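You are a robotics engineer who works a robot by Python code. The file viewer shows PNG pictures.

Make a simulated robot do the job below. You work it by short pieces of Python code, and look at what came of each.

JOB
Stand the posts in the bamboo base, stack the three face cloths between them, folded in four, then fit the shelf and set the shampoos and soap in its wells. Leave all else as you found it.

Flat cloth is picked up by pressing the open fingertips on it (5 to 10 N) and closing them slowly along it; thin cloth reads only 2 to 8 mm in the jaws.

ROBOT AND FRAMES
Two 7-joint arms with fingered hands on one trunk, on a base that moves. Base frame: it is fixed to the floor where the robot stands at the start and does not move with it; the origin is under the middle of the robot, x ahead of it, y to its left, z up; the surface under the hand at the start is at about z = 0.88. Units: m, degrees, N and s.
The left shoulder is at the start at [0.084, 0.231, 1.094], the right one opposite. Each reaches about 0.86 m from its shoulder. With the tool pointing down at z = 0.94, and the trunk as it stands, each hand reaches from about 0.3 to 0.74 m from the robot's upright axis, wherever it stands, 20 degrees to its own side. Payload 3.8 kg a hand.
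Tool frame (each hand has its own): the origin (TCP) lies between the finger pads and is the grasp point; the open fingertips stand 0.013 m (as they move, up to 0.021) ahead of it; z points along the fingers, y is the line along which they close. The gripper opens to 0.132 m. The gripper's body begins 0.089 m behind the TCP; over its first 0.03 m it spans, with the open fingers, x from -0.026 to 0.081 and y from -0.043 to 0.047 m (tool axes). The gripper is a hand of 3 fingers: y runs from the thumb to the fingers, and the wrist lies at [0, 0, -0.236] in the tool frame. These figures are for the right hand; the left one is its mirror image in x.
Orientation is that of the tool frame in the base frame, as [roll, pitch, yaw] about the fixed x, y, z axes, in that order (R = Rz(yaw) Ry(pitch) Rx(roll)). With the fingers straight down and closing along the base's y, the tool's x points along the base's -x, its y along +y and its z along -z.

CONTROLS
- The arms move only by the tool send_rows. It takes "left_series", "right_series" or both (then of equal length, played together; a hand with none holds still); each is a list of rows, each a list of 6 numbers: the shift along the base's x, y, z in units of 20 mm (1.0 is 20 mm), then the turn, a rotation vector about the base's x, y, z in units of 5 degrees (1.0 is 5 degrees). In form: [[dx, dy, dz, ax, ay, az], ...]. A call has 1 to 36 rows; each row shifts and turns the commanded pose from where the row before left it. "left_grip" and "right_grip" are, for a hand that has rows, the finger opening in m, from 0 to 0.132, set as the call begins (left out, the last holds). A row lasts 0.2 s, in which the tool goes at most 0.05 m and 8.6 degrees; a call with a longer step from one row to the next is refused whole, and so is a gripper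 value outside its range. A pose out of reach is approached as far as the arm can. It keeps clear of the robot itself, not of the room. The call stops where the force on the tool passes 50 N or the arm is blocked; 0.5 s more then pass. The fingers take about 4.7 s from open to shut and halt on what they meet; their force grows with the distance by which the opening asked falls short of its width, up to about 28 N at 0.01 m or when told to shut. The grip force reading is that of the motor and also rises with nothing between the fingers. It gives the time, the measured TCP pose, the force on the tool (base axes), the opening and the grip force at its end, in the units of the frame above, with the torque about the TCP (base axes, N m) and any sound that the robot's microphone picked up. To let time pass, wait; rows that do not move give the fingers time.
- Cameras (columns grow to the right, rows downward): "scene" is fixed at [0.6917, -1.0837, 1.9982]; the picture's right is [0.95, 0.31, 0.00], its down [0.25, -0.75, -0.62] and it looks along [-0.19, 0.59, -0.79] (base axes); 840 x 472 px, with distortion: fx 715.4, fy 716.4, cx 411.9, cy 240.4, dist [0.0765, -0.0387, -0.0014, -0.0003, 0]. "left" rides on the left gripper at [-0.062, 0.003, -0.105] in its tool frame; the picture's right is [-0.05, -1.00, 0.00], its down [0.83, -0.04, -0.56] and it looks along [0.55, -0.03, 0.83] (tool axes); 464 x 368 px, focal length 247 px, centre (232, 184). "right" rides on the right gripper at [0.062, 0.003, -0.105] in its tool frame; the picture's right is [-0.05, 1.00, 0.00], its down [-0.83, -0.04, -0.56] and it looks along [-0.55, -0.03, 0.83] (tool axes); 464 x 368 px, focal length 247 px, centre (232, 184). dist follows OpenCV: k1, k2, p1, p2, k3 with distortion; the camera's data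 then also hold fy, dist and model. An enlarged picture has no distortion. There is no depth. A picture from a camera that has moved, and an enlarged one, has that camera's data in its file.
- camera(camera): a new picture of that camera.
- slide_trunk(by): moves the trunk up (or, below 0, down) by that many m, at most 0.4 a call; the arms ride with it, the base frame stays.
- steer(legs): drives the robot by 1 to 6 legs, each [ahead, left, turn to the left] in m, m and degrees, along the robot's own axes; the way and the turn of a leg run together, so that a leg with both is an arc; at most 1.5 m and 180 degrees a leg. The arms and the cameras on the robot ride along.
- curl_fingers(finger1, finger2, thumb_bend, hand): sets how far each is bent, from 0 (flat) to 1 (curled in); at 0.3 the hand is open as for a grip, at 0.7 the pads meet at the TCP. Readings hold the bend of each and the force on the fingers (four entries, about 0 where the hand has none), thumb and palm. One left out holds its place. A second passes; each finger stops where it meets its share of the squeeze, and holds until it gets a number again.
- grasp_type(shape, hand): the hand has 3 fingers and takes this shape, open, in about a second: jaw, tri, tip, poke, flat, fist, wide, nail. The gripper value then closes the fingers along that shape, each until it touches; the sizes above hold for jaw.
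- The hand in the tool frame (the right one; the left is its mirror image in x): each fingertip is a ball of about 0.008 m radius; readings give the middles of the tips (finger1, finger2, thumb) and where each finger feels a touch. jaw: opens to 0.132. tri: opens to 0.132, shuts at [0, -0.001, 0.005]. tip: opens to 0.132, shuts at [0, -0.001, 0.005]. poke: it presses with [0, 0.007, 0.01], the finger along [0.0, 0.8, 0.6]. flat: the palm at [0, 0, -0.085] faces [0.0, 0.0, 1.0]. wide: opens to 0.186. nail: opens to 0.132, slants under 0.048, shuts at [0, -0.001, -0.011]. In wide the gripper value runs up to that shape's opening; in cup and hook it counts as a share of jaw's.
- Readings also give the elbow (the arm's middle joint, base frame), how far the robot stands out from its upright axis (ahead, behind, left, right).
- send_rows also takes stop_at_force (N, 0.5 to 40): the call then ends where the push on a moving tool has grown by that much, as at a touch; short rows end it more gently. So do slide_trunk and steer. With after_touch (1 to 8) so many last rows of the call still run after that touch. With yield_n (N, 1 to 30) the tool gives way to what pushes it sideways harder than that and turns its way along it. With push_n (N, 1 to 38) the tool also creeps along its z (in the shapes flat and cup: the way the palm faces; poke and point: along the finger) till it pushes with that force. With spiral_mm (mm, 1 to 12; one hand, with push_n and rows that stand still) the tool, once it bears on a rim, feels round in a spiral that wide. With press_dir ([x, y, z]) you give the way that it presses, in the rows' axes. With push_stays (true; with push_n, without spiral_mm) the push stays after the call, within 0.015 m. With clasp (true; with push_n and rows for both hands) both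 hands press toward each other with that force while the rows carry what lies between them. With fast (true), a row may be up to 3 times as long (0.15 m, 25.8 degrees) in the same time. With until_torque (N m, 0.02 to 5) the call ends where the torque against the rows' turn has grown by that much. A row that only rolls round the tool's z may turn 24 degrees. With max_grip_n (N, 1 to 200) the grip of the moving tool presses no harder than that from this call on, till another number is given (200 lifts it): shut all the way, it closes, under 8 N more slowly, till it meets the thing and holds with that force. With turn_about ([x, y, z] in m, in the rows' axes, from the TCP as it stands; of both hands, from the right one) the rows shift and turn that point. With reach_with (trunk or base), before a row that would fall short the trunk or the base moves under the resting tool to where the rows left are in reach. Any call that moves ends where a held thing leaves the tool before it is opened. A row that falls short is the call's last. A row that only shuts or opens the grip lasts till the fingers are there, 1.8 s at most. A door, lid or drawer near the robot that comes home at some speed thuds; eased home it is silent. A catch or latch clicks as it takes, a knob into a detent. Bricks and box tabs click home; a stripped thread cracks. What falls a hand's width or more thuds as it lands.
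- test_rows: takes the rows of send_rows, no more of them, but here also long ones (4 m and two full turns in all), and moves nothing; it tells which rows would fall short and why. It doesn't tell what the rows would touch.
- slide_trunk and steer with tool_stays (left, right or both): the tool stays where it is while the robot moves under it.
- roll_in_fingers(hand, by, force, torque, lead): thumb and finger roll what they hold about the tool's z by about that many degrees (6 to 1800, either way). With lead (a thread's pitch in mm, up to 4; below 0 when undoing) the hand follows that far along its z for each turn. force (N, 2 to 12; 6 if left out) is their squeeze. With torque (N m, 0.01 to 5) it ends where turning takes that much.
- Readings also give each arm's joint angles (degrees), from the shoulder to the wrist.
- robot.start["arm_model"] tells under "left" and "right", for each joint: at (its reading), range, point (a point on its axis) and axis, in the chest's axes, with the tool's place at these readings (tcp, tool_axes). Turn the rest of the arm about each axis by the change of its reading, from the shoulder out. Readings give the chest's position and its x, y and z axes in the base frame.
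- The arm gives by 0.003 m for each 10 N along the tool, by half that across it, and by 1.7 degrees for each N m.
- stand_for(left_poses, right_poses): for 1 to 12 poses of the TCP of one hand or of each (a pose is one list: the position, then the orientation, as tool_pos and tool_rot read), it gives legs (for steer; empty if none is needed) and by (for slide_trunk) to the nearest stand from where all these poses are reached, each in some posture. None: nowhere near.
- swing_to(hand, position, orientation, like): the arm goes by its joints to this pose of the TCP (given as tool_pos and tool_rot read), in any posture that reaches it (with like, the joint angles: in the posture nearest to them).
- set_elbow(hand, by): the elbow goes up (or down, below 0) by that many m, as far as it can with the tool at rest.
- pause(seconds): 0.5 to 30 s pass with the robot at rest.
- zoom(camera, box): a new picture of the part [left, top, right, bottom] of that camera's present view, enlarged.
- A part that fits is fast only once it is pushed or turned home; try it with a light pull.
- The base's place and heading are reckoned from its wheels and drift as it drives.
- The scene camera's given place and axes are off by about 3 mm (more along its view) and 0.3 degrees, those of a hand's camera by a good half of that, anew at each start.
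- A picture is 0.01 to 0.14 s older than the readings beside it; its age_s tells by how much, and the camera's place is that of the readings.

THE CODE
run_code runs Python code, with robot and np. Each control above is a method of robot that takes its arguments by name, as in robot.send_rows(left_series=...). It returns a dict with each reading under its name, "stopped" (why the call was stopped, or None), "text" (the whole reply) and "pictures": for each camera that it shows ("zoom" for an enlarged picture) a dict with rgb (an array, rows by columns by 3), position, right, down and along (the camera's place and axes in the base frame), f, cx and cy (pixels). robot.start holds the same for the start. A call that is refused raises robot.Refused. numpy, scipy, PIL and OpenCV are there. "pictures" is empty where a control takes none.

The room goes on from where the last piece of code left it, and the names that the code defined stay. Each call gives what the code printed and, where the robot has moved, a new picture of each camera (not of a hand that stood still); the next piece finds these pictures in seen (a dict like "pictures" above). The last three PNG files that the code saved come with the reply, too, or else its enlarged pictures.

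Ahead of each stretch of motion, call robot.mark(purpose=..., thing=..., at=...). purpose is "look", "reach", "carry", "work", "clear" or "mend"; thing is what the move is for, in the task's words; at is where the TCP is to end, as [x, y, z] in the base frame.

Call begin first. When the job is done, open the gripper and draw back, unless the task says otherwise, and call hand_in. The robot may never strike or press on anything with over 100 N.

Request:
begin()

```text
The code runs in /workdir/runs/start0.
t: 0.0
left_tool_pos: [0.4416, -0.0115, 1.1403]
left_tool_rot: [179.9, 0.2, -179.9]
left_wrist_force: [0.0, 0.0, 0.0]
left_ft_torque: [0.0, 0.0, 0.0]
left_width: 0.1319
left_grip_force: 0.1
left_shape: jaw
left_bend: [0.3, 0.3, 0.3]
left_finger forces: [0.0, 0.1, 0.1, 0.0, 0.0, 0.0]
left_fingertips: [[-0.0127, 0.0742, 0.005], [0.0118, 0.0732, 0.0047], [-0.0002, -0.0755, 0.0038]]
left_joint angles: [155.0, 42.5, -85.6, 78.9, -51.5, 101.0, -17.8]
left_elbow: [0.3309, 0.256, 1.3021]
right_tool_pos: [0.3379, -0.4854, 1.1465]
right_tool_rot: [-179.7, 0.3, -180.0]
right_wrist_force: [0.0, 0.0, 0.0]
right_ft_torque: [0.0, 0.0, 0.0]
right_width: 0.1319
right_grip_force: 0.0
right_shape: jaw
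right_bend: [0.3, 0.3, 0.3]
right_finger forces: [0.1, 0.1, 0.1, 0.1, 0.0, 0.0]
right_fingertips: [[0.012, 0.0738, 0.0047], [-0.0117, 0.0742, 0.0045], [0.0007, -0.0752, 0.0039]]
right_joint angles: [155.2, 21.7, 84.4, 95.8, 50.1, 102.9, -3.8]
right_elbow: [0.334, -0.1982, 1.2971]
trunk travel left (down, up): [-0.374, 0.107]
robot x, y, heading: [-0.0015, -0.0024, -0.0]
stands out: [0.53, 0.28, 0.32, 0.57]
chest position: [0.0416, 0.0001, 1.0734]
chest axes: [[0.8921, 0.0, -0.4518], [0.0, 1.0, 0.0], [0.4518, 0.0, 0.8921]]
at 0 s; pictures: scene, right, left
```

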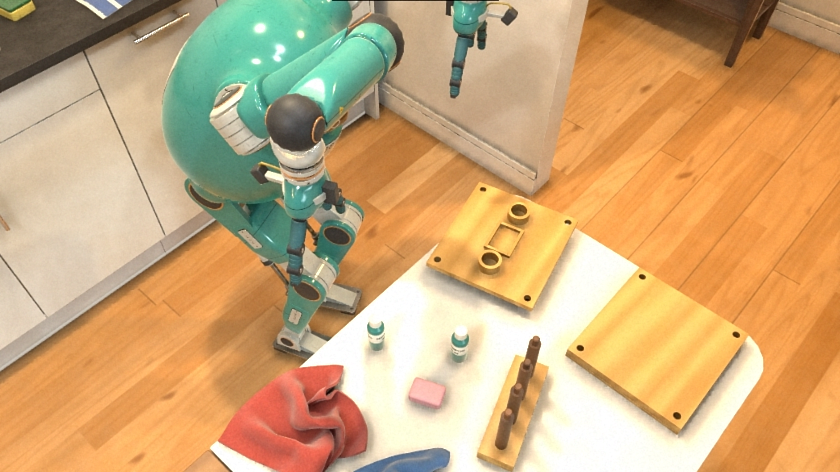

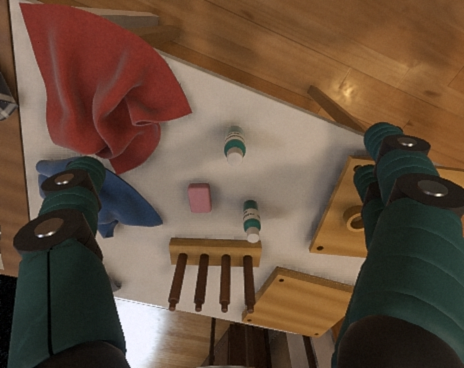

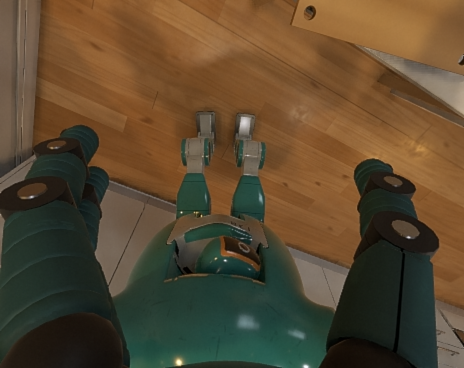

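```python
import numpy as np, cv2, json
from PIL import Image
st=robot.start
print(st.keys())
for k,v in st['pictures'].items():
    print(k,{a:(b if a!='rgb' else b.shape) for a,b in v.items()})
print(st['arm_model'])
print(st['text'])
z1=robot.zoom(camera='scene',box=[410,160,610,320])
z2=robot.zoom(camera='scene',box=[550,250,790,440])
z3=robot.zoom(camera='scene',box=[340,300,580,472])
print({a:(b if a!='rgb' else b.shape) for a,b in z1['pictures']['zoom'].items()})
```

```text
dict_keys(['stopped', 'text', 't', 'left_tool_pos', 'left_tool_rot', 'left_wrist_force', 'left_ft_torque', 'left_width', 'left_grip_force', 'left_shape', 'left_bend', 'left_finger forces', 'left_fingertips', 'left_joint angles', 'left_elbow', 'right_tool_pos', 'right_tool_rot', 'right_wrist_force', 'right_ft_torque', 'right_width', 'right_grip_force', 'right_shape', 'right_bend', 'right_finger forces', 'right_fingertips', 'right_joint angles', 'right_elbow', 'trunk travel left (down, up)', 'robot x, y, heading', 'stands out', 'chest position', 'chest axes', 'pictures', 'arm_model'])
scene {'position': array([ 0.6917, -1.0837,  1.9982]), 'right': array([0.9499, 0.3126, 0.    ]), 'down': array([ 0.2459, -0.7472, -0.6175]), 'along': array([-0.193 ,  0.5865, -0.7866]), 'f': 715.4, 'cx': 411.9, 'cy': 240.4, 'fy': 716.4, 'dist': array([ 0.0765, -0.0387, -0.0014, -0.0003,  0.    ]), 'model': 'radial', 'age_s': 0.038, 'rgb': (472, 840, 3)}
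right {'position': array([ 0.2755, -0.4823,  1.2518]), 'right': array([ 0.0518,  0.9986, -0.0035]), 'down': array([ 0.827 , -0.041 ,  0.5607]), 'along': array([ 0.5598, -0.0319, -0.828 ]), 'f': 247.4, 'cx': 232.0, 'cy': 184.0, 'age_s': 0.037, 'rgb': (368, 464, 3)}
left {'position': array([ 0.5026, -0.0093,  1.2455]), 'right': array([ 0.0548, -0.9985, -0.0019]), 'down': array([-0.8325, -0.0467,  0.552 ]), 'along': array([-0.5512, -0.0287, -0.8339]), 'f': 247.4, 'cx': 232.0, 'cy': 184.0, 'age_s': 0.042, 'rgb': (368, 464, 3)}
{'left': {'at': [155.03, 42.49, -85.61, 78.87, -51.51, 101.03, -17.76], 'range': [[-66.0, 170.0], [-23.0, 147.0], [-147.0, 147.0], [2.0, 144.0], [-164.0, 164.0], [-115.0, 115.0], [-172.0, 172.0]], 'point': [[0.02, 0.1739, 0.0], [0.0286, 0.2314, 0.0372], [0.0655, 0.2475, 0.1251], [0.1549, 0.2558, 0.3342], [0.1827, 0.1773, 0.3891], [0.2196, -0.0118, 0.4511], [0.2446, -0.0117, 0.4021]], 'axis': [[0.0, -0.9553, -0.2955], [-0.9065, -0.1248, 0.4033], [-0.3816, -0.1661, -0.9093], [0.9177, 0.0496, -0.3942], [-0.1821, 0.9343, -0.3065], [0.8476, 0.3071, 0.4328], [-0.4544, -0.0011, 0.8908]], 'slides': [False, False, False, False, False, False, False], 'tcp': [0.327, -0.0115, 0.2405], 'tool_axes': [[-0.8908, -0.0023, -0.4544], [-0.0026, 1.0, 0.0], [0.4544, 0.0011, -0.8908]]}, 'right': {'at': [155.19, 21.74, 84.45, 95.79, 50.11, 102.89, -3.84], 'range': [[-66.0, 170.0], [-23.0, 147.0], [-147.0, 147.0], [2.0, 144.0], [-164.0, 164.0], [-115.0, 115.0], [-172.0, 172.0]], 'point': [[0.02, -0.1739, 0.0], [0.0286, -0.2314, 0.0372], [0.069, -0.2129, 0.123], [0.1598, -0.1979, 0.3312], [0.1563, -0.2877, 0.3746], [0.1234, -0.4843, 0.4095], [0.1486, -0.4845, 0.3606]], 'axis': [[0.0, -0.9553, 0.2955], [0.9077, -0.124, -0.4009], [0.4183, 0.1917, 0.8879], [0.9002, -0.2177, -0.3771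], [-0.1625, -0.9715, 0.1727], [0.8873, -0.0674, 0.4563], [0.457, -0.0048, -0.8894]], 'slides': [False, False, False, False, False, False, False], 'tcp': [0.2314, -0.4854, 0.1993], 'tool_axes': [[-0.8894, 0.0005, -0.4571], [0.0026, 1.0, -0.0041], [0.457, -0.0048, -0.8894]]}}
t: 0.0
left_tool_pos: [0.4416, -0.0115, 1.1403]
left_tool_rot: [179.9, 0.2, -179.9]
left_wrist_force: [0.0, 0.0, 0.0]
left_ft_torque: [0.0, 0.0, 0.0]
left_width: 0.1319
left_grip_force: 0.1
left_shape: jaw
left_bend: [0.3, 0.3, 0.3]
left_finger forces: [0.0, 0.1, 0.1, 0.0, 0.0, 0.0]
left_fingertips: [[-0.0127, 0.0742, 0.005], [0.0118, 0.0732, 0.0047], [-0.0002, -0.0755, 0.0038]]
left_joint angles: [155.0, 42.5, -85.6, 78.9, -51.5, 101.0, -17.8]
left_elbow: [0.3309, 0.256, 1.3021]
right_tool_pos: [0.3379, -0.4854, 1.1465]
right_tool_rot: [-179.7, 0.3, -180.0]
right_wrist_force: [0.0, 0.0, 0.0]
right_ft_torque: [0.0, 0.0, 0.0]
right_width: 0.1319
right_grip_force: 0.0
right_shape: jaw
right_bend: [0.3, 0.3, 0.3]
right_finger forces: [0.1, 0.1, 0.1, 0.1, 0.0, 0.0]
right_fingertips: [[0.012, 0.0738, 0.0047], [-0.0117, 0.0742, 0.0045], [0.0007, -0.0752, 0.0039]]
right_joint angles: [155.2, 21.7, 84.4, 95.8, 50.1, 102.9, -3.8]
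right_elbow: [0.334, -0.1982, 1.2971]
trunk travel left (down, up): [-0.374, 0.107]
robot x, y, heading: [-0.0015, -0.0024, -0.0]
stands out: [0.53, 0.28, 0.32, 0.57]
chest position: [0.0416, 0.0001, 1.0734]
chest axes: [[0.8921, 0.0, -0.4518], [0.0, 1.0, 0.0], [0.4518, 0.0, 0.8921]]
{'position': array([ 0.6917, -1.0837,  1.9982]), 'right': array([0.9499, 0.3126, 0.    ]), 'down': array([ 0.2459, -0.7472, -0.6175]), 'along': array([-0.193 ,  0.5865, -0.7866]), 'f': 2126.0, 'cx': 129.9, 'cy': 238.2, 'age_s': 0.038, 'rgb': (475, 840, 3)}
at 0 s; pictures: 002_zoom.png, 003_zoom.png, 004_zoom.png
```

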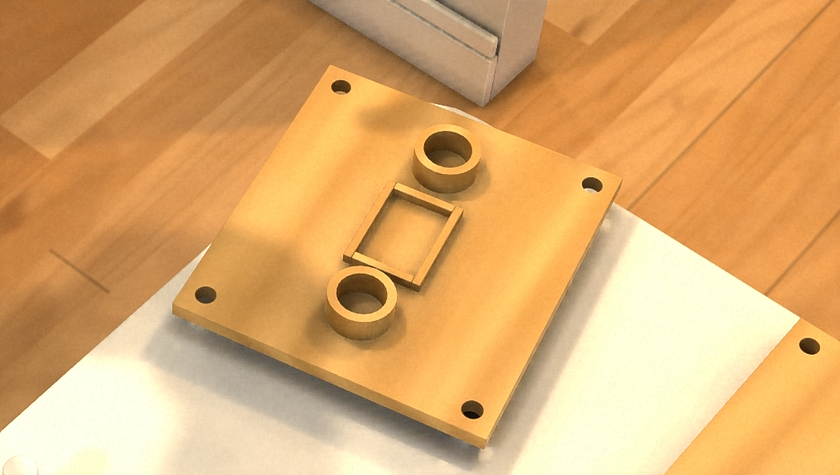

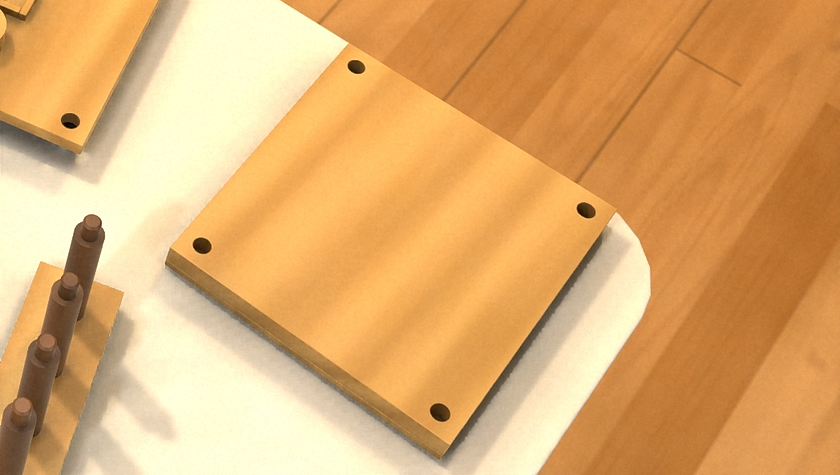

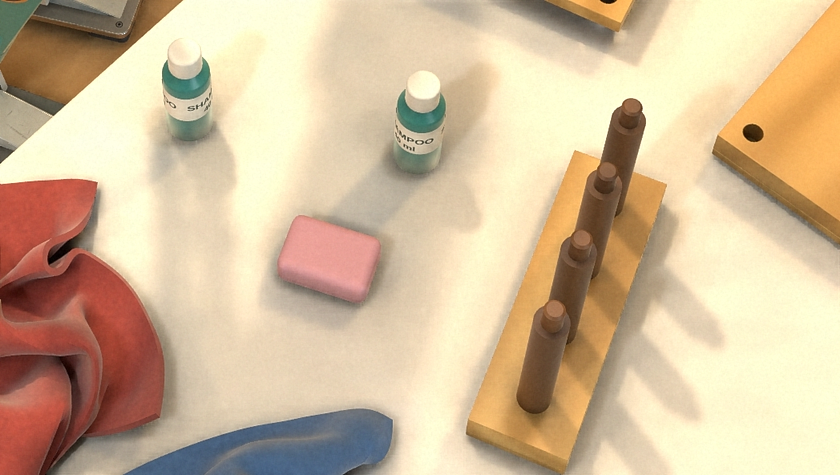

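```python
def save(img,name,scale=1):
    im=Image.fromarray(np.asarray(img).astype(np.uint8))
    if scale!=1: im=im.resize((int(im.width*scale),int(im.height*scale)),Image.LANCZOS)
    im.save(name)
zr=robot.zoom(camera='right',box=[0,0,464,368])
print({a:(b if a!='rgb' else b.shape) for a,b in zr['pictures']['zoom'].items()})
zr1=robot.zoom(camera='right',box=[0,0,232,184])
zr2=robot.zoom(camera='right',box=[0,130,232,340])
zr3=robot.zoom(camera='right',box=[160,200,392,368])
save(zr1['pictures']['zoom']['rgb'],'a.png',2)
save(zr2['pictures']['zoom']['rgb'],'b.png',2)
save(zr3['pictures']['zoom']['rgb'],'c.png',2)
```

```text
{'position': array([ 0.2755, -0.4823,  1.2518]), 'right': array([ 0.0518,  0.9986, -0.0035]), 'down': array([ 0.827 , -0.041 ,  0.5607]), 'along': array([ 0.5598, -0.0319, -0.828 ]), 'f': 247.4, 'cx': 232.0, 'cy': 184.0, 'age_s': 0.037, 'rgb': (368, 464, 3)}
at 0 s; pictures: a.png, b.png, c.png
```

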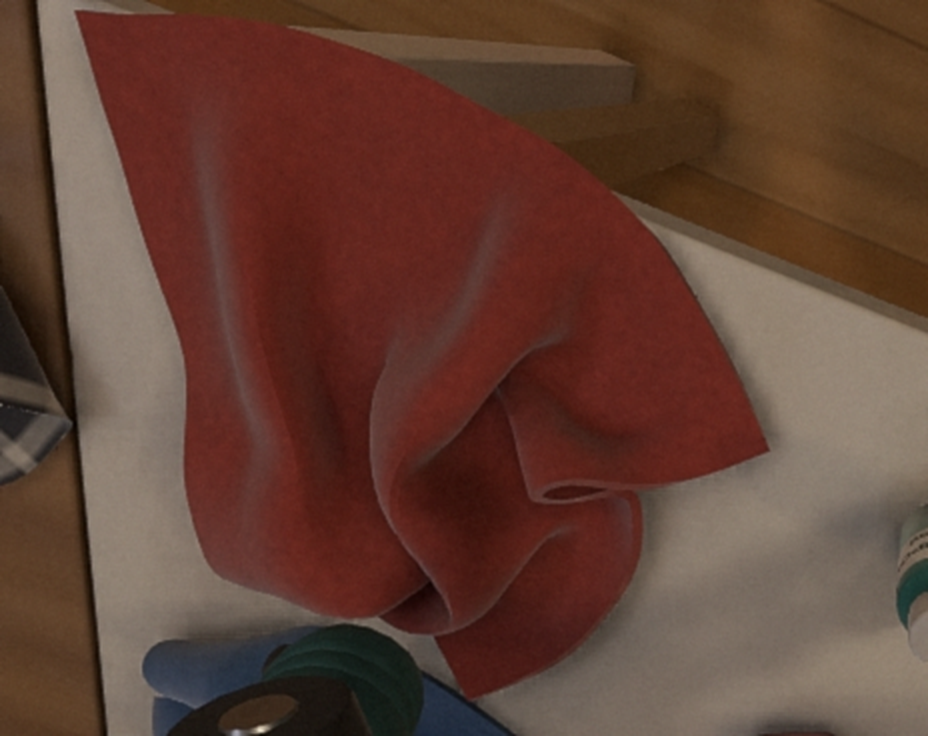

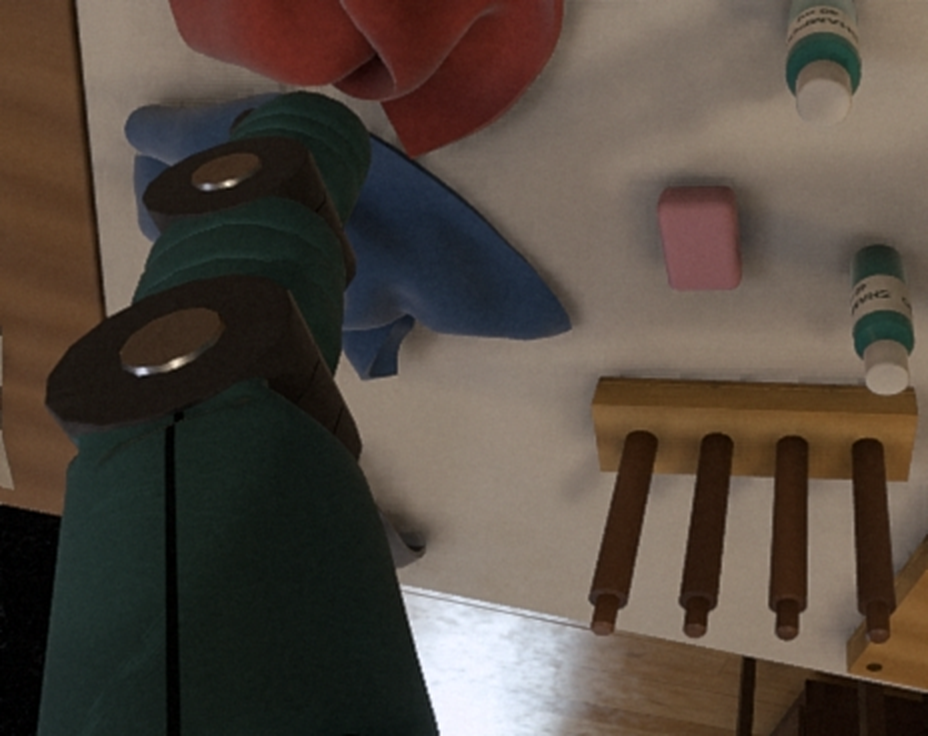

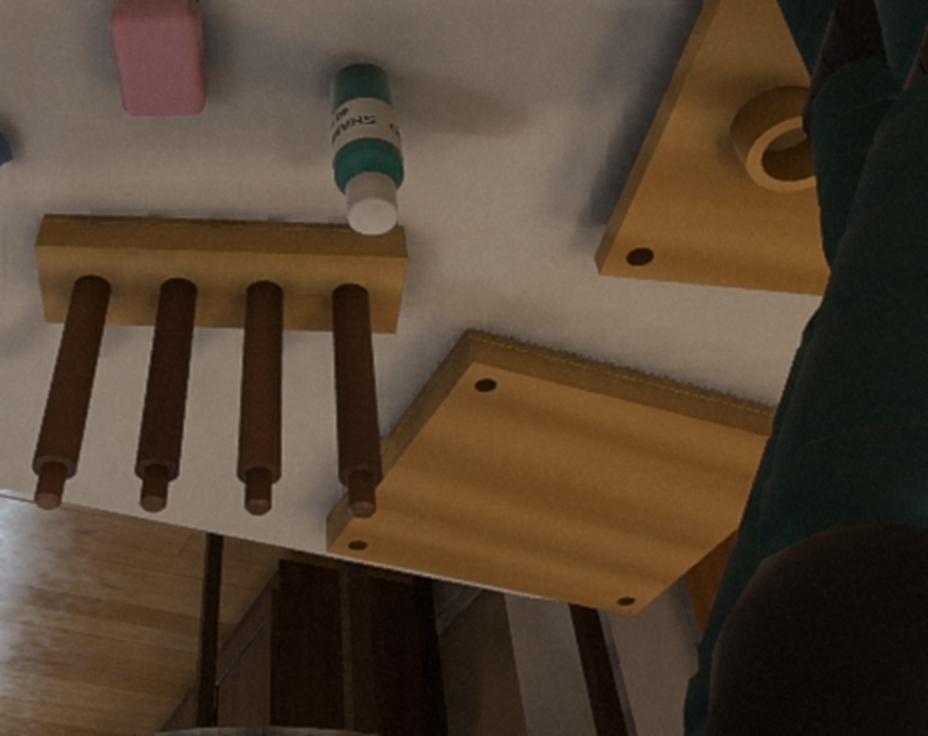

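```python
from scipy.spatial.transform import Rotation as Rot
def ray(p,u,v):
    if 'dist' in p and p.get('dist') is not None:
        K=np.array([[p['f'],0,p['cx']],[0,p.get('fy',p['f']),p['cy']],[0,0,1]])
        n=cv2.undistortPoints(np.array([[[u,v]]],float),K,np.array(p['dist'],float))[0,0]
        x,y=n
    else:
        x=(u-p['cx'])/p['f']; y=(v-p['cy'])/p.get('fy',p['f'])
    d=np.array(p['right'])*x+np.array(p['down'])*y+np.array(p['along'])
    return np.array(p['position'],float), d/np.linalg.norm(d)
def onz(p,u,v,z):
    o,d=ray(p,u,v); return o+d*(z-o[2])/d[2]
def proj(p,P):
    P=np.asarray(P,float); q=P-np.array(p['position'])
    zc=q@np.array(p['along']); x=q@np.array(p['right'])/zc; y=q@np.array(p['down'])/zc
    if 'dist' in p and p.get('dist') is not None:
        k1,k2,p1,p2,k3=p['dist']; r2=x*x+y*y
        rad=1+k1*r2+k2*r2**2+k3*r2**3
        x,y=x*rad+2*p1*x*y+p2*(r2+2*x*x), y*rad+p1*(r2+2*y*y)+2*p2*x*y
    return np.stack([p['f']*x+p['cx'],p.get('fy',p['f'])*y+p['cy']],-1)
def tri(obs):
    A=np.zeros((3,3));b=np.zeros(3);rs=[]
    for p,u,v in obs:
        o,d=ray(p,u,v);M=np.eye(3)-np.outer(d,d);A+=M;b+=M@o;rs.append((o,M))
    X=np.linalg.solve(A,b)
    return X,[round(float(np.linalg.norm(M@(X-o)))*1000,1) for o,M in rs]
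def top(p,z,xr,yr,res=0.001,grid=0.05):
    # picture: up = +x, right = -y
    xs=np.arange(xr[1],xr[0],-res); ys=np.arange(yr[1],yr[0],-res)
    X,Y=np.meshgrid(xs,ys,indexing='ij')
    P=np.stack([X,Y,np.full_like(X,z)],-1)
    uv=proj(p,P).astype(np.float32)
    zc=(P-np.array(p['position']))@np.array(p['along'])
    uv[zc<=0.01]=-1
    if p.get('dist') is not None:
        q=P-np.array(p['position']); rr=np.hypot(q@np.array(p['right']),q@np.array(p['down']))/zc
        uv[rr>0.9]=-1
    im=cv2.remap(np.ascontiguousarray(p['rgb']).astype(np.uint8),uv[...,0],uv[...,1],cv2.INTER_CUBIC)
    if grid:
        ov=im.copy()
        for gx in np.arange(np.ceil(xr[0]/grid)*grid,xr[1],grid):
            r=int(round((xr[1]-gx)/res)); cv2.line(ov,(0,r),(im.shape[1],r),(0,255,255),1)
        for gy in np.arange(np.ceil(yr[0]/grid)*grid,yr[1],grid):
            c=int(round((yr[1]-gy)/res)); cv2.line(ov,(c,0),(c,im.shape[0]),(0,255,255),1)
        im=cv2.addWeighted(ov,0.3,im,0.7,0)
        for gx in np.arange(np.ceil(xr[0]/grid)*grid,xr[1],grid):
            r=int(round((xr[1]-gx)/res)); cv2.putText(im,'%.2f'%gx,(2,r-2),cv2.FONT_HERSHEY_SIMPLEX,0.4,(255,255,0),1)
        for gy in np.arange(np.ceil(yr[0]/grid)*grid,yr[1],grid):
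            c=int(round((yr[1]-gy)/res)); cv2.putText(im,'%.2f'%gy,(c-18,12),cv2.FONT_HERSHEY_SIMPLEX,0.4,(255,255,0),1)
    return im
S0=st['pictures']['scene'];R0=st['pictures']['right'];L0=st['pictures']['left']
Z1=z1['pictures']['zoom'];Z2=z2['pictures']['zoom'];Z3=z3['pictures']['zoom']
RA=zr1['pictures']['zoom'];RB=zr2['pictures']['zoom'];RC=zr3['pictures']['zoom']
np.set_printoptions(precision=4,suppress=True)
def h(u,v): return (u+0.5)/2-0.5,(v+0.5)/2-0.5
print('base holes')
for a,b in [((202,245),(486,385)),((440,412),(357,545)),((586,210),(626,601))]:
    print(tri([(Z2,*a),(RC,*h(*b))]))
print('shelf hole',tri([(Z1,472,409),(RC,*h(639,257))]))
print('posts')
for a,b in [((632,104),(362,510)),((607,169),(258,507)),((582,236),(153,504)),((554,306),(47,502))]:
    print(tri([(Z3,*a),(RC,*h(*b))]))
print('red corner',tri([(Z3,98,181),(RA,*h(769,451))]),tri([(Z3,161,417),(RA,*h(468,698))]))
print('shampoo',tri([(Z3,423,82),(RC,*h(371,215))]))
save(top(S0,0.88,(0.0,1.1),(-1.0,0.15),0.00125,0.1),'a.png')
save(top(R0,0.88,(0.0,1.1),(-1.15,0.0),0.00125,0.1),'b.png')
```

```text
base holes
(array([ 0.7746, -0.4   ,  0.9076]), [3.2, 3.2])
(array([ 0.9422, -0.4753,  0.9095]), [3.2, 3.2])
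(array([ 1.0237, -0.2889,  0.9102]), [4.2, 4.2])
shelf hole (array([ 0.6657, -0.3314,  0.9129]), [3.1, 3.1])
posts
(array([ 0.6977, -0.4749,  1.0203]), [2.0, 2.0])
(array([ 0.6934, -0.5197,  1.0201]), [2.1, 2.1])
(array([ 0.6894, -0.5643,  1.0202]), [1.6, 1.6])
(array([ 0.6846, -0.6092,  1.021 ]), [1.5, 1.5])
red corner (array([ 0.392 , -0.5503,  0.8821]), [0.6, 0.6]) (array([ 0.4854, -0.6881,  0.8987]), [0.4, 0.4])
shampoo (array([ 0.5754, -0.4662,  0.9656]), [1.3, 1.3])
at 0 s; pictures: a.png, b.png
```

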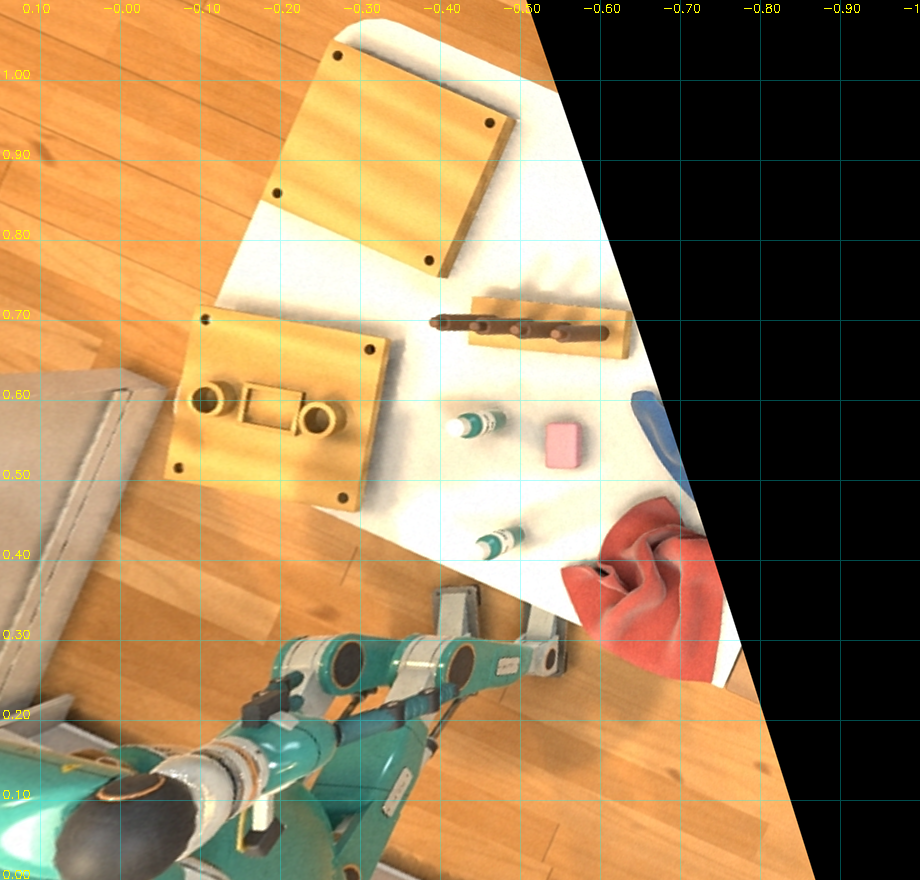

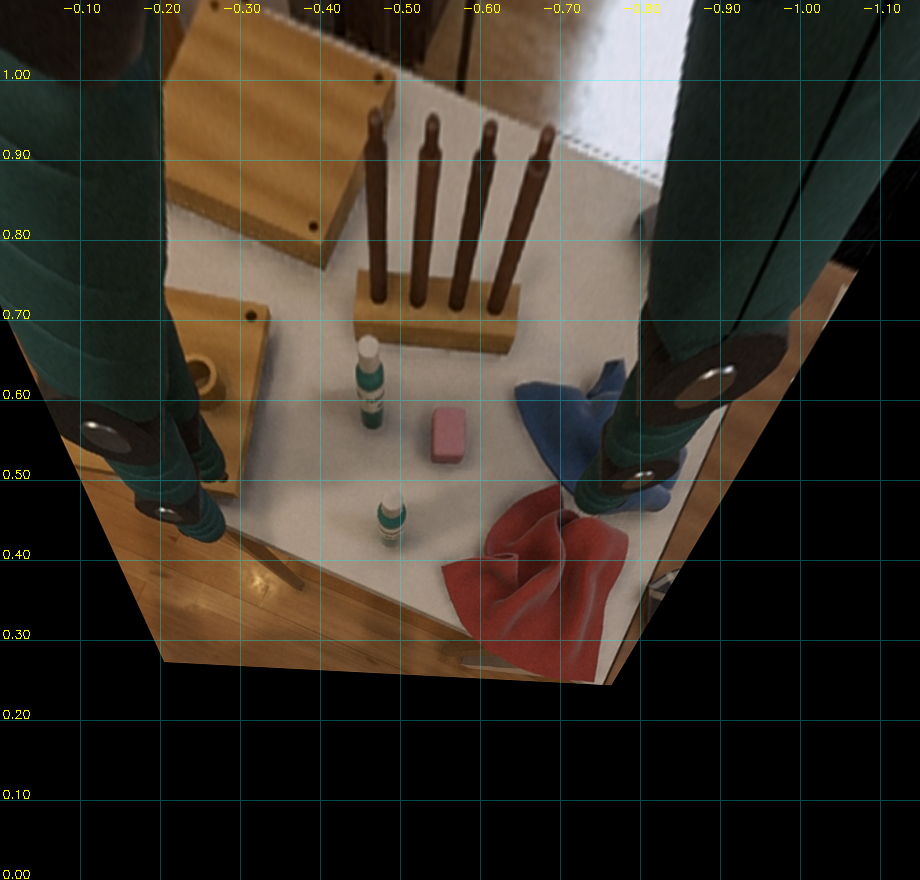

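```python
print('near edge',[onz(S0,*q,0.88) for q in [(424,258),(360,313),(300,365),(210,448)]])
print('near edge R',[onz(RA,*h(*q),0.88) for q in [(612,193),(925,333),(300,35)]], onz(R0,360,137,0.88))
print('right edge R',[onz(RA,*h(*q),0.88) for q in [(40,10),(70,400),(105,730)]],onz(RB,*h(104,310),0.88))
print('left edge',[onz(Z1,*q,0.88) for q in [(470,113),(617,203),(798,317)]],onz(Z2,620,215,0.88))
print('far edge',[onz(Z2,*q,0.88) for q in [(645,315),(540,473)]],onz(S0,697,470,0.88),onz(RB,*h(405,590),0.88))
print('wall floor',[onz(S0,*q,0.0) for q in [(533,196),(549,180),(385,105),(450,145)]])
print('counter floor',[onz(S0,*q,0.0) for q in [(0,375),(180,250),(380,115)]])
print('counter top',[onz(S0,*q,0.9) for q in [(0,92),(170,5)]])
print('feet',[onz(S0,*q,0.02) for q in [(360,292),(355,312),(275,347),(285,330)]])
print('feet L',[onz(L0,*q,0.02) for q in [(196,112),(216,112),(237,114),(255,116)]])
print('table leg',[onz(R0,*q,0.0) for q in [(310,88)]],onz(RA,*h(620,75),0.0),onz(RA,*h(700,130),0.0))
za=robot.zoom(camera='scene',box=[180,330,420,472])
zb=robot.zoom(camera='left',box=[260,0,464,160])
zc=robot.zoom(camera='right',box=[232,0,464,184])
save(za['pictures']['zoom']['rgb'],'a.png',1)
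save(zb['pictures']['zoom']['rgb'],'b.png',2)
save(zc['pictures']['zoom']['rgb'],'c.png',2)
```

```text
near edge [array([ 0.4534, -0.284 ,  0.88  ]), array([ 0.3797, -0.4408,  0.88  ]), array([ 0.3183, -0.5729,  0.88  ]), array([ 0.2419, -0.7533,  0.88  ])]
near edge R [array([ 0.3047, -0.59  ,  0.88  ]), array([ 0.3538, -0.4889,  0.88  ]), array([ 0.2575, -0.6759,  0.88  ])] [ 0.446  -0.2867  0.88  ]
right edge R [array([ 0.2473, -0.7524,  0.88  ]), array([ 0.361, -0.806,  0.88 ]), array([ 0.5049, -0.8693,  0.88  ])] [ 0.59   -0.9077  0.88  ]
left edge [array([ 0.6089, -0.0694,  0.88  ]), array([ 0.7213, -0.118 ,  0.88  ]), array([ 0.85  , -0.1761,  0.88  ])] [ 1.0552 -0.2689  0.88  ]
far edge [array([ 1.0746, -0.3458,  0.88  ]), array([ 1.0135, -0.4853,  0.88  ])] [ 0.9849 -0.5447  0.88  ] [ 0.8764 -0.824   0.88  ]
wall floor [array([0.5641, 0.7463, 0.    ]), array([0.6041, 0.8443, 0.    ]), array([-0.1278,  1.0492,  0.    ]), array([0.1949, 0.9085, 0.    ])]
counter floor [array([-0.8235, -0.4786,  0.    ]), array([-0.5532,  0.1126,  0.    ]), array([-0.127 ,  0.9855,  0.    ])]
counter top [array([-0.5975, -0.152 ,  0.9   ]), array([-0.4095,  0.2706,  0.9   ])]
feet [array([0.1105, 0.1304, 0.02  ]), array([0.1229, 0.0521, 0.02  ]), array([-0.0687, -0.1463,  0.02  ]), array([-0.0648, -0.0803,  0.02  ])]
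feet L [array([0.112 , 0.1512, 0.02  ]), array([0.1175, 0.0517, 0.02  ]), array([ 0.1133, -0.0534,  0.02  ]), array([ 0.1082, -0.1444,  0.02  ])]
table leg [array([ 0.5807, -0.1249,  0.    ])] [ 0.266  -0.8113  0.    ] [ 0.3193 -0.7361  0.    ]
at 0 s; pictures: a.png, b.png, c.png
```

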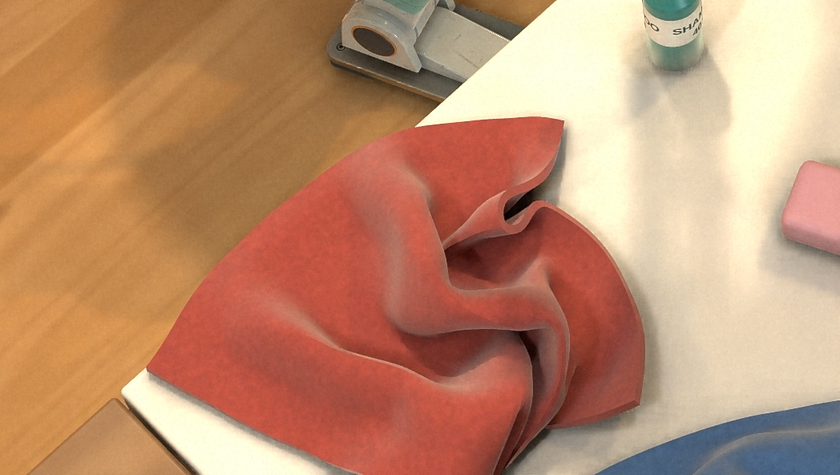

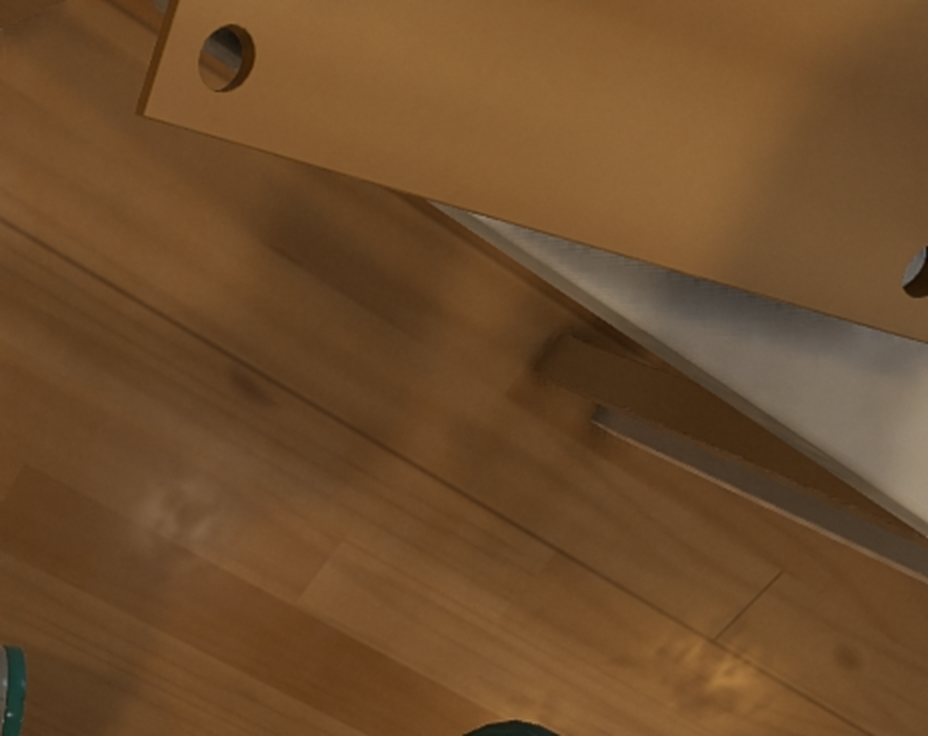

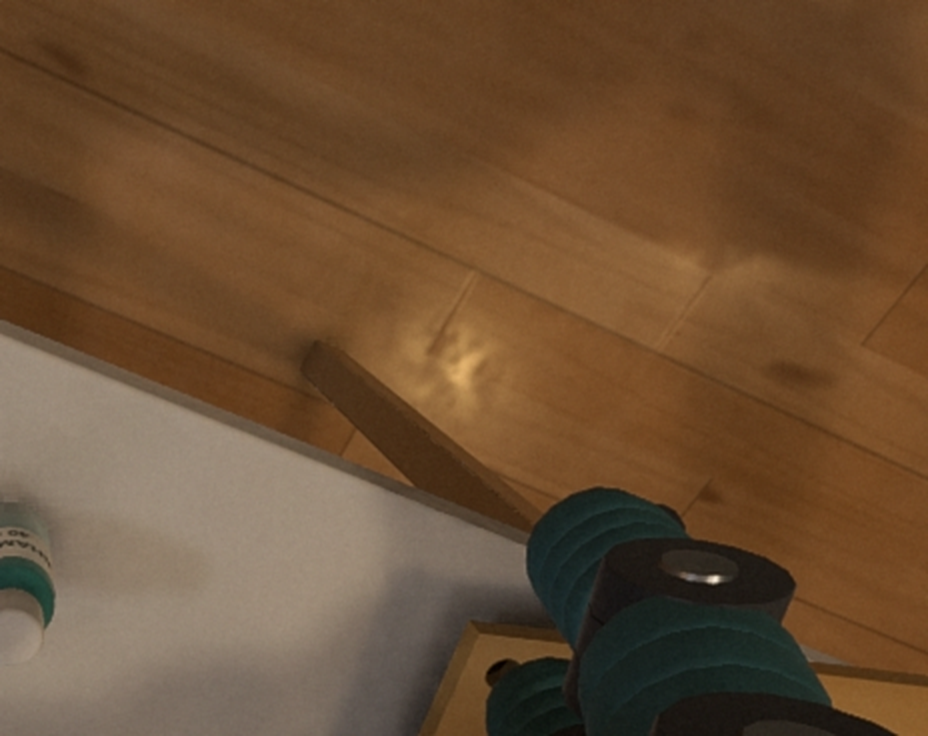

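```python
TH=np.radians(-24.2)
RT=Rot.from_euler('z',TH).as_matrix()   # table->base
def T2B(p): return RT@np.asarray(p,float)
def B2T(p): return RT.T@np.asarray(p,float)
def topT(p,z,ur,vr,res=0.001,grid=0.05):
    q=dict(p)
    for k in ('position','right','down','along'): q[k]=B2T(p[k])
    return top(q,z,ur,vr,res,grid)
AM=st['arm_model']
def fk_chest(hand,q):
    m=AM[hand]; R=np.eye(3); t=np.zeros(3); pts=[]
    for i in range(7):
        a=np.array(m['axis'][i]);a/=np.linalg.norm(a);c=np.array(m['point'][i])
        pts.append(R@c+t)
        Ri=Rot.from_rotvec(a*np.radians(q[i]-m['at'][i])).as_matrix()
        t=R@(c-Ri@c)+t; R=R@Ri
    return R@np.array(m['tcp'])+t, R@np.array(m['tool_axes']).T, pts
CH=np.array(st['chest axes']).T; CP=np.array(st['chest position'])
for hnd in('left','right'):
    p,R,pts=fk_chest(hnd,AM[hnd]['at']); print(CH@p+CP,Rot.from_matrix(CH@R).as_euler('xyz',degrees=True))
def Rtool(head,tilt,hand='right',flip=False):
    """head: horizontal heading (deg, table frame) the tool leans toward; camera on the trailing side (unless flip)"""
    R=np.array([[-1,0,0],[0,1,0],[0,0,-1.]])
    if (hand=='left')!=flip: R=np.array([[1,0,0],[0,-1,0],[0,0,-1.]])
    return RT@Rot.from_euler('z',head,degrees=True).as_matrix()@Rot.from_euler('y',-tilt,degrees=True).as_matrix()@R
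def pose6(p,R): return list(map(float,p))+list(map(float,Rot.from_matrix(R).as_euler('xyz',degrees=True)))
for tl in (0,20,35):
    r=robot.stand_for(right_poses=[pose6(T2B([1.054,0.156,0.985]),Rtool(20,tl)),pose6(T2B([1.054,-0.047,0.985]),Rtool(20,tl)),pose6(T2B([0.874,-0.275,0.985]),Rtool(90,tl))])
    print(tl,r['text'] if r else None)
zp=robot.zoom(camera='scene',box=[460,325,600,465])
zq=robot.zoom(camera='right',box=[160,230,270,320])
zs=robot.zoom(camera='scene',box=[150,0,420,370])
save(zp['pictures']['zoom']['rgb'],'a.png',1)
save(zq['pictures']['zoom']['rgb'],'b.png',2)
save(zs['pictures']['zoom']['rgb'],'c.png',1.5)
print({a:(b if a!='rgb' else b.shape) for a,b in zp['pictures']['zoom'].items()})
print({a:(b if a!='rgb' else b.shape) for a,b in zq['pictures']['zoom'].items()})
```

```text
[ 0.442  -0.0114  1.1402] [ 179.935     0.1666 -179.8678]
[ 0.3381 -0.4853  1.1466] [-179.7241    0.3383  179.9731]
0 legs: [[0.9, 0.075, 0.0], [0.0, 0.0, -30.0]]
by: 0.0
20 legs: [[0.225, -0.15, 0.0], [0.0, 0.0, 30.0]]
by: 0.0
35 legs: [[0.225, -0.15, 0.0], [0.0, 0.0, 30.0]]
by: 0.0
{'position': array([ 0.6917, -1.0837,  1.9982]), 'right': array([0.9499, 0.3126, 0.    ]), 'down': array([ 0.2459, -0.7472, -0.6175]), 'along': array([-0.193 ,  0.5865, -0.7866]), 'f': 2445.7, 'cx': 18.3, 'cy': -287.7, 'age_s': 0.038, 'rgb': (475, 840, 3)}
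{'position': array([ 0.2755, -0.4823,  1.2518]), 'right': array([ 0.0518,  0.9986, -0.0035]), 'down': array([ 0.827 , -0.041 ,  0.5607]), 'along': array([ 0.5598, -0.0319, -0.828 ]), 'f': 1011.6, 'cx': 301.5, 'cy': -188.1, 'age_s': 0.037, 'rgb': (368, 464, 3)}
at 0 s; pictures: scene, a.png, b.png, c.png
```

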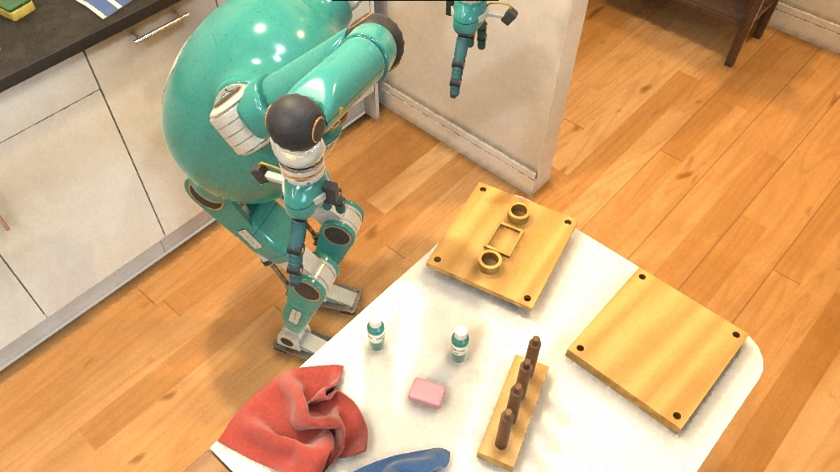

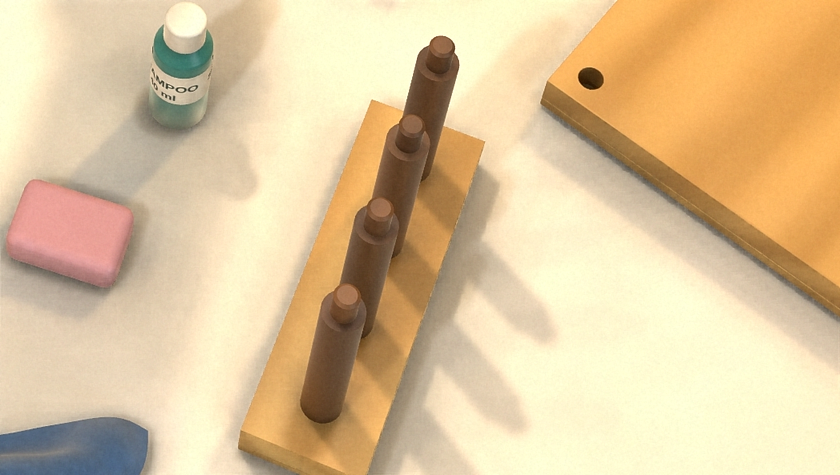

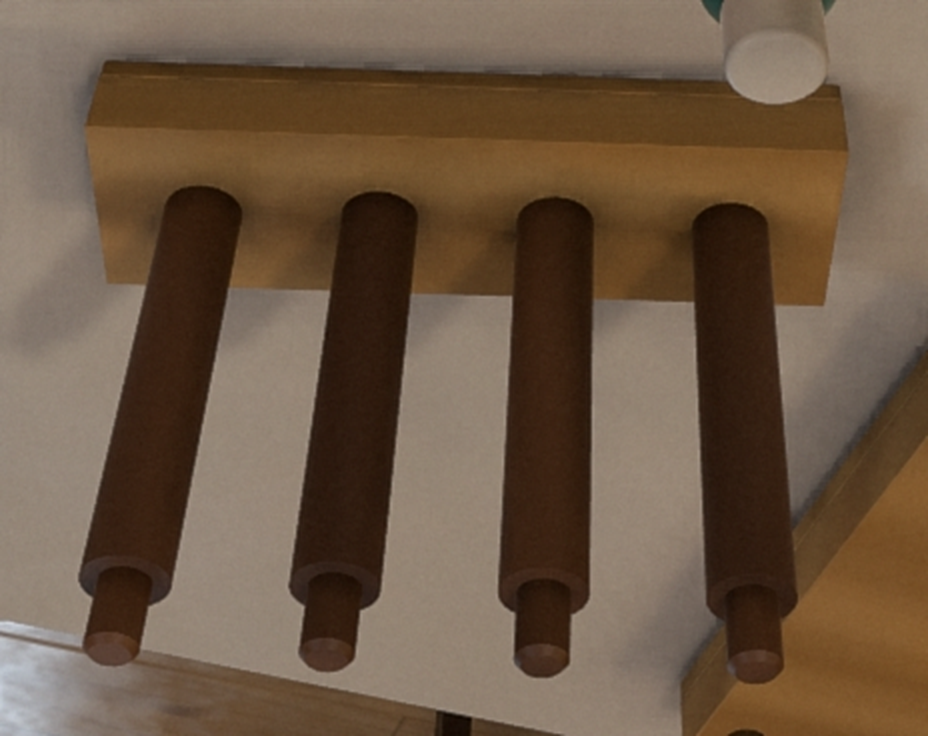

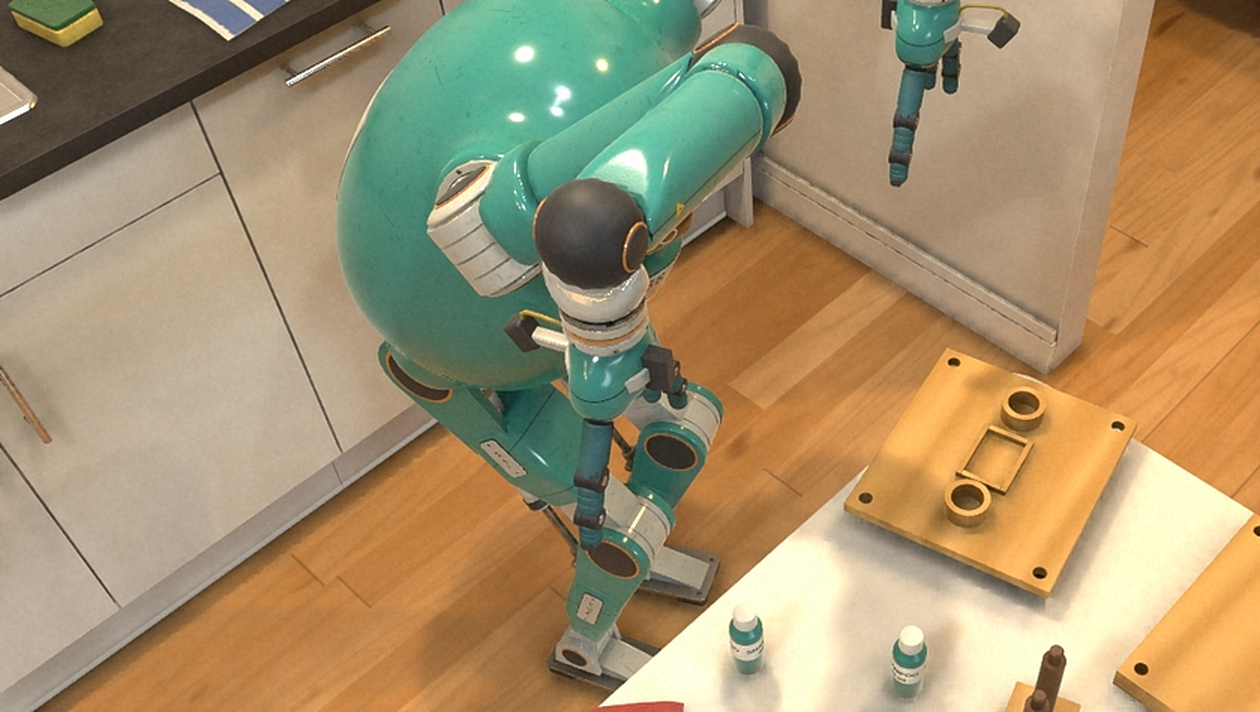

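```python
last=dict(st)
LOG=[]
def upd(r):
    for k,v in r.items():
        if k not in('pictures',): last[k]=v
    return r
def P(hand): return np.array(last[hand+'_tool_pos'],float)
def RM(hand): return Rot.from_euler('xyz',last[hand+'_tool_rot'],degrees=True).as_matrix()
def brief(r,hands=('left','right')):
    print('t',r.get('t'),'stopped:',r.get('stopped'))
    for hd in hands:
        if hd+'_tool_pos' in r:
            R=RT.T@Rot.from_euler('xyz',r[hd+'_tool_rot'],degrees=True).as_matrix()
            print(' ',hd,'T',B2T(r[hd+'_tool_pos']),'z',R[:,2].round(3),'y',R[:,1].round(3),'F',B2T(r[hd+'_wrist_force']).round(1),'M',B2T(r[hd+'_ft_torque']).round(2),'w',r[hd+'_width'],'g',r[hd+'_grip_force'],'q',r[hd+'_joint angles'])
def leg_to(u,v,head):
    x,y,hh=last['robot x, y, heading']
    tgt=T2B([u,v,0])[:2]; phi=np.radians(head)+TH-np.radians(hh)
    c,s=np.cos(np.radians(hh)),np.sin(np.radians(hh))
    d=np.array([[c,s],[-s,c]])@(tgt-np.array([x,y]))
    if abs(phi)>1e-4:
        V=np.array([[np.sin(phi),-(1-np.cos(phi))],[1-np.cos(phi),np.sin(phi)]])/phi
        d=np.linalg.solve(V,d)
    return [float(d[0]),float(d[1]),float(np.degrees(phi))]
def stand():
    x,y,hh=last['robot x, y, heading']; return B2T([x,y,0])[:2], hh-np.degrees(TH)
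lg=leg_to(0.30,-0.15,-35);print(lg)
robot.mark(purpose='reach',thing='posts',at=list(map(float,T2B([0.654,-0.41,1.14]))))
r=upd(robot.steer(legs=[lg]))
print(r['text']);print(stand())
```

```text
[0.32726821312839777, -0.12370375772108083, -59.199999999999996]
t: 3.1
left_tool_pos: [0.4367, -0.6349, 1.1404]
left_tool_rot: [179.9, 0.2, 121.8]
left_wrist_force: [0.2, 0.0, -0.1]
left_ft_torque: [0.0, 0.03, 0.0]
left_width: 0.1319
left_grip_force: 0.0
left_shape: jaw
left_bend: [0.3, 0.3, 0.3]
left_finger forces: [0.0, 0.1, 0.0, 0.0, 0.0, 0.1]
left_fingertips: [[-0.0127, 0.0742, 0.005], [0.0118, 0.0732, 0.0047], [-0.0002, -0.0755, 0.0038]]
left_joint angles: [155.0, 42.5, -85.6, 78.9, -51.5, 101.0, -17.8]
left_elbow: [0.6061, -0.4002, 1.3019]
right_tool_pos: [-0.021, -0.7957, 1.1469]
right_tool_rot: [-179.7, 0.4, 121.7]
right_wrist_force: [0.0, 0.1, -0.3]
right_ft_torque: [-0.01, 0.02, -0.01]
right_width: 0.1319
right_grip_force: 0.0
right_shape: jaw
right_bend: [0.3, 0.3, 0.3]
right_finger forces: [0.0, 0.0, 0.1, 0.0, 0.0, 0.0]
right_fingertips: [[0.012, 0.0738, 0.0047], [-0.0117, 0.0742, 0.0045], [0.0007, -0.0752, 0.0039]]
right_joint angles: [155.2, 21.7, 84.4, 95.8, 50.1, 102.9, -3.8]
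right_elbow: [0.2211, -0.641, 1.2969]
trunk travel left (down, up): [-0.374, 0.107]
robot x, y, heading: [0.2161, -0.2522, -58.2]
stands out: [0.53, 0.28, 0.32, 0.57]
chest position: [0.2363, -0.2882, 1.0733]
chest axes: [[0.4688, -0.7593, -0.4514], [0.8508, 0.5254, -0.0002], [0.2373, -0.384, 0.8923]]
(array([ 0.3005, -0.1415]), np.float64(-34.0))
at 3 s; pictures: scene, right, left
```

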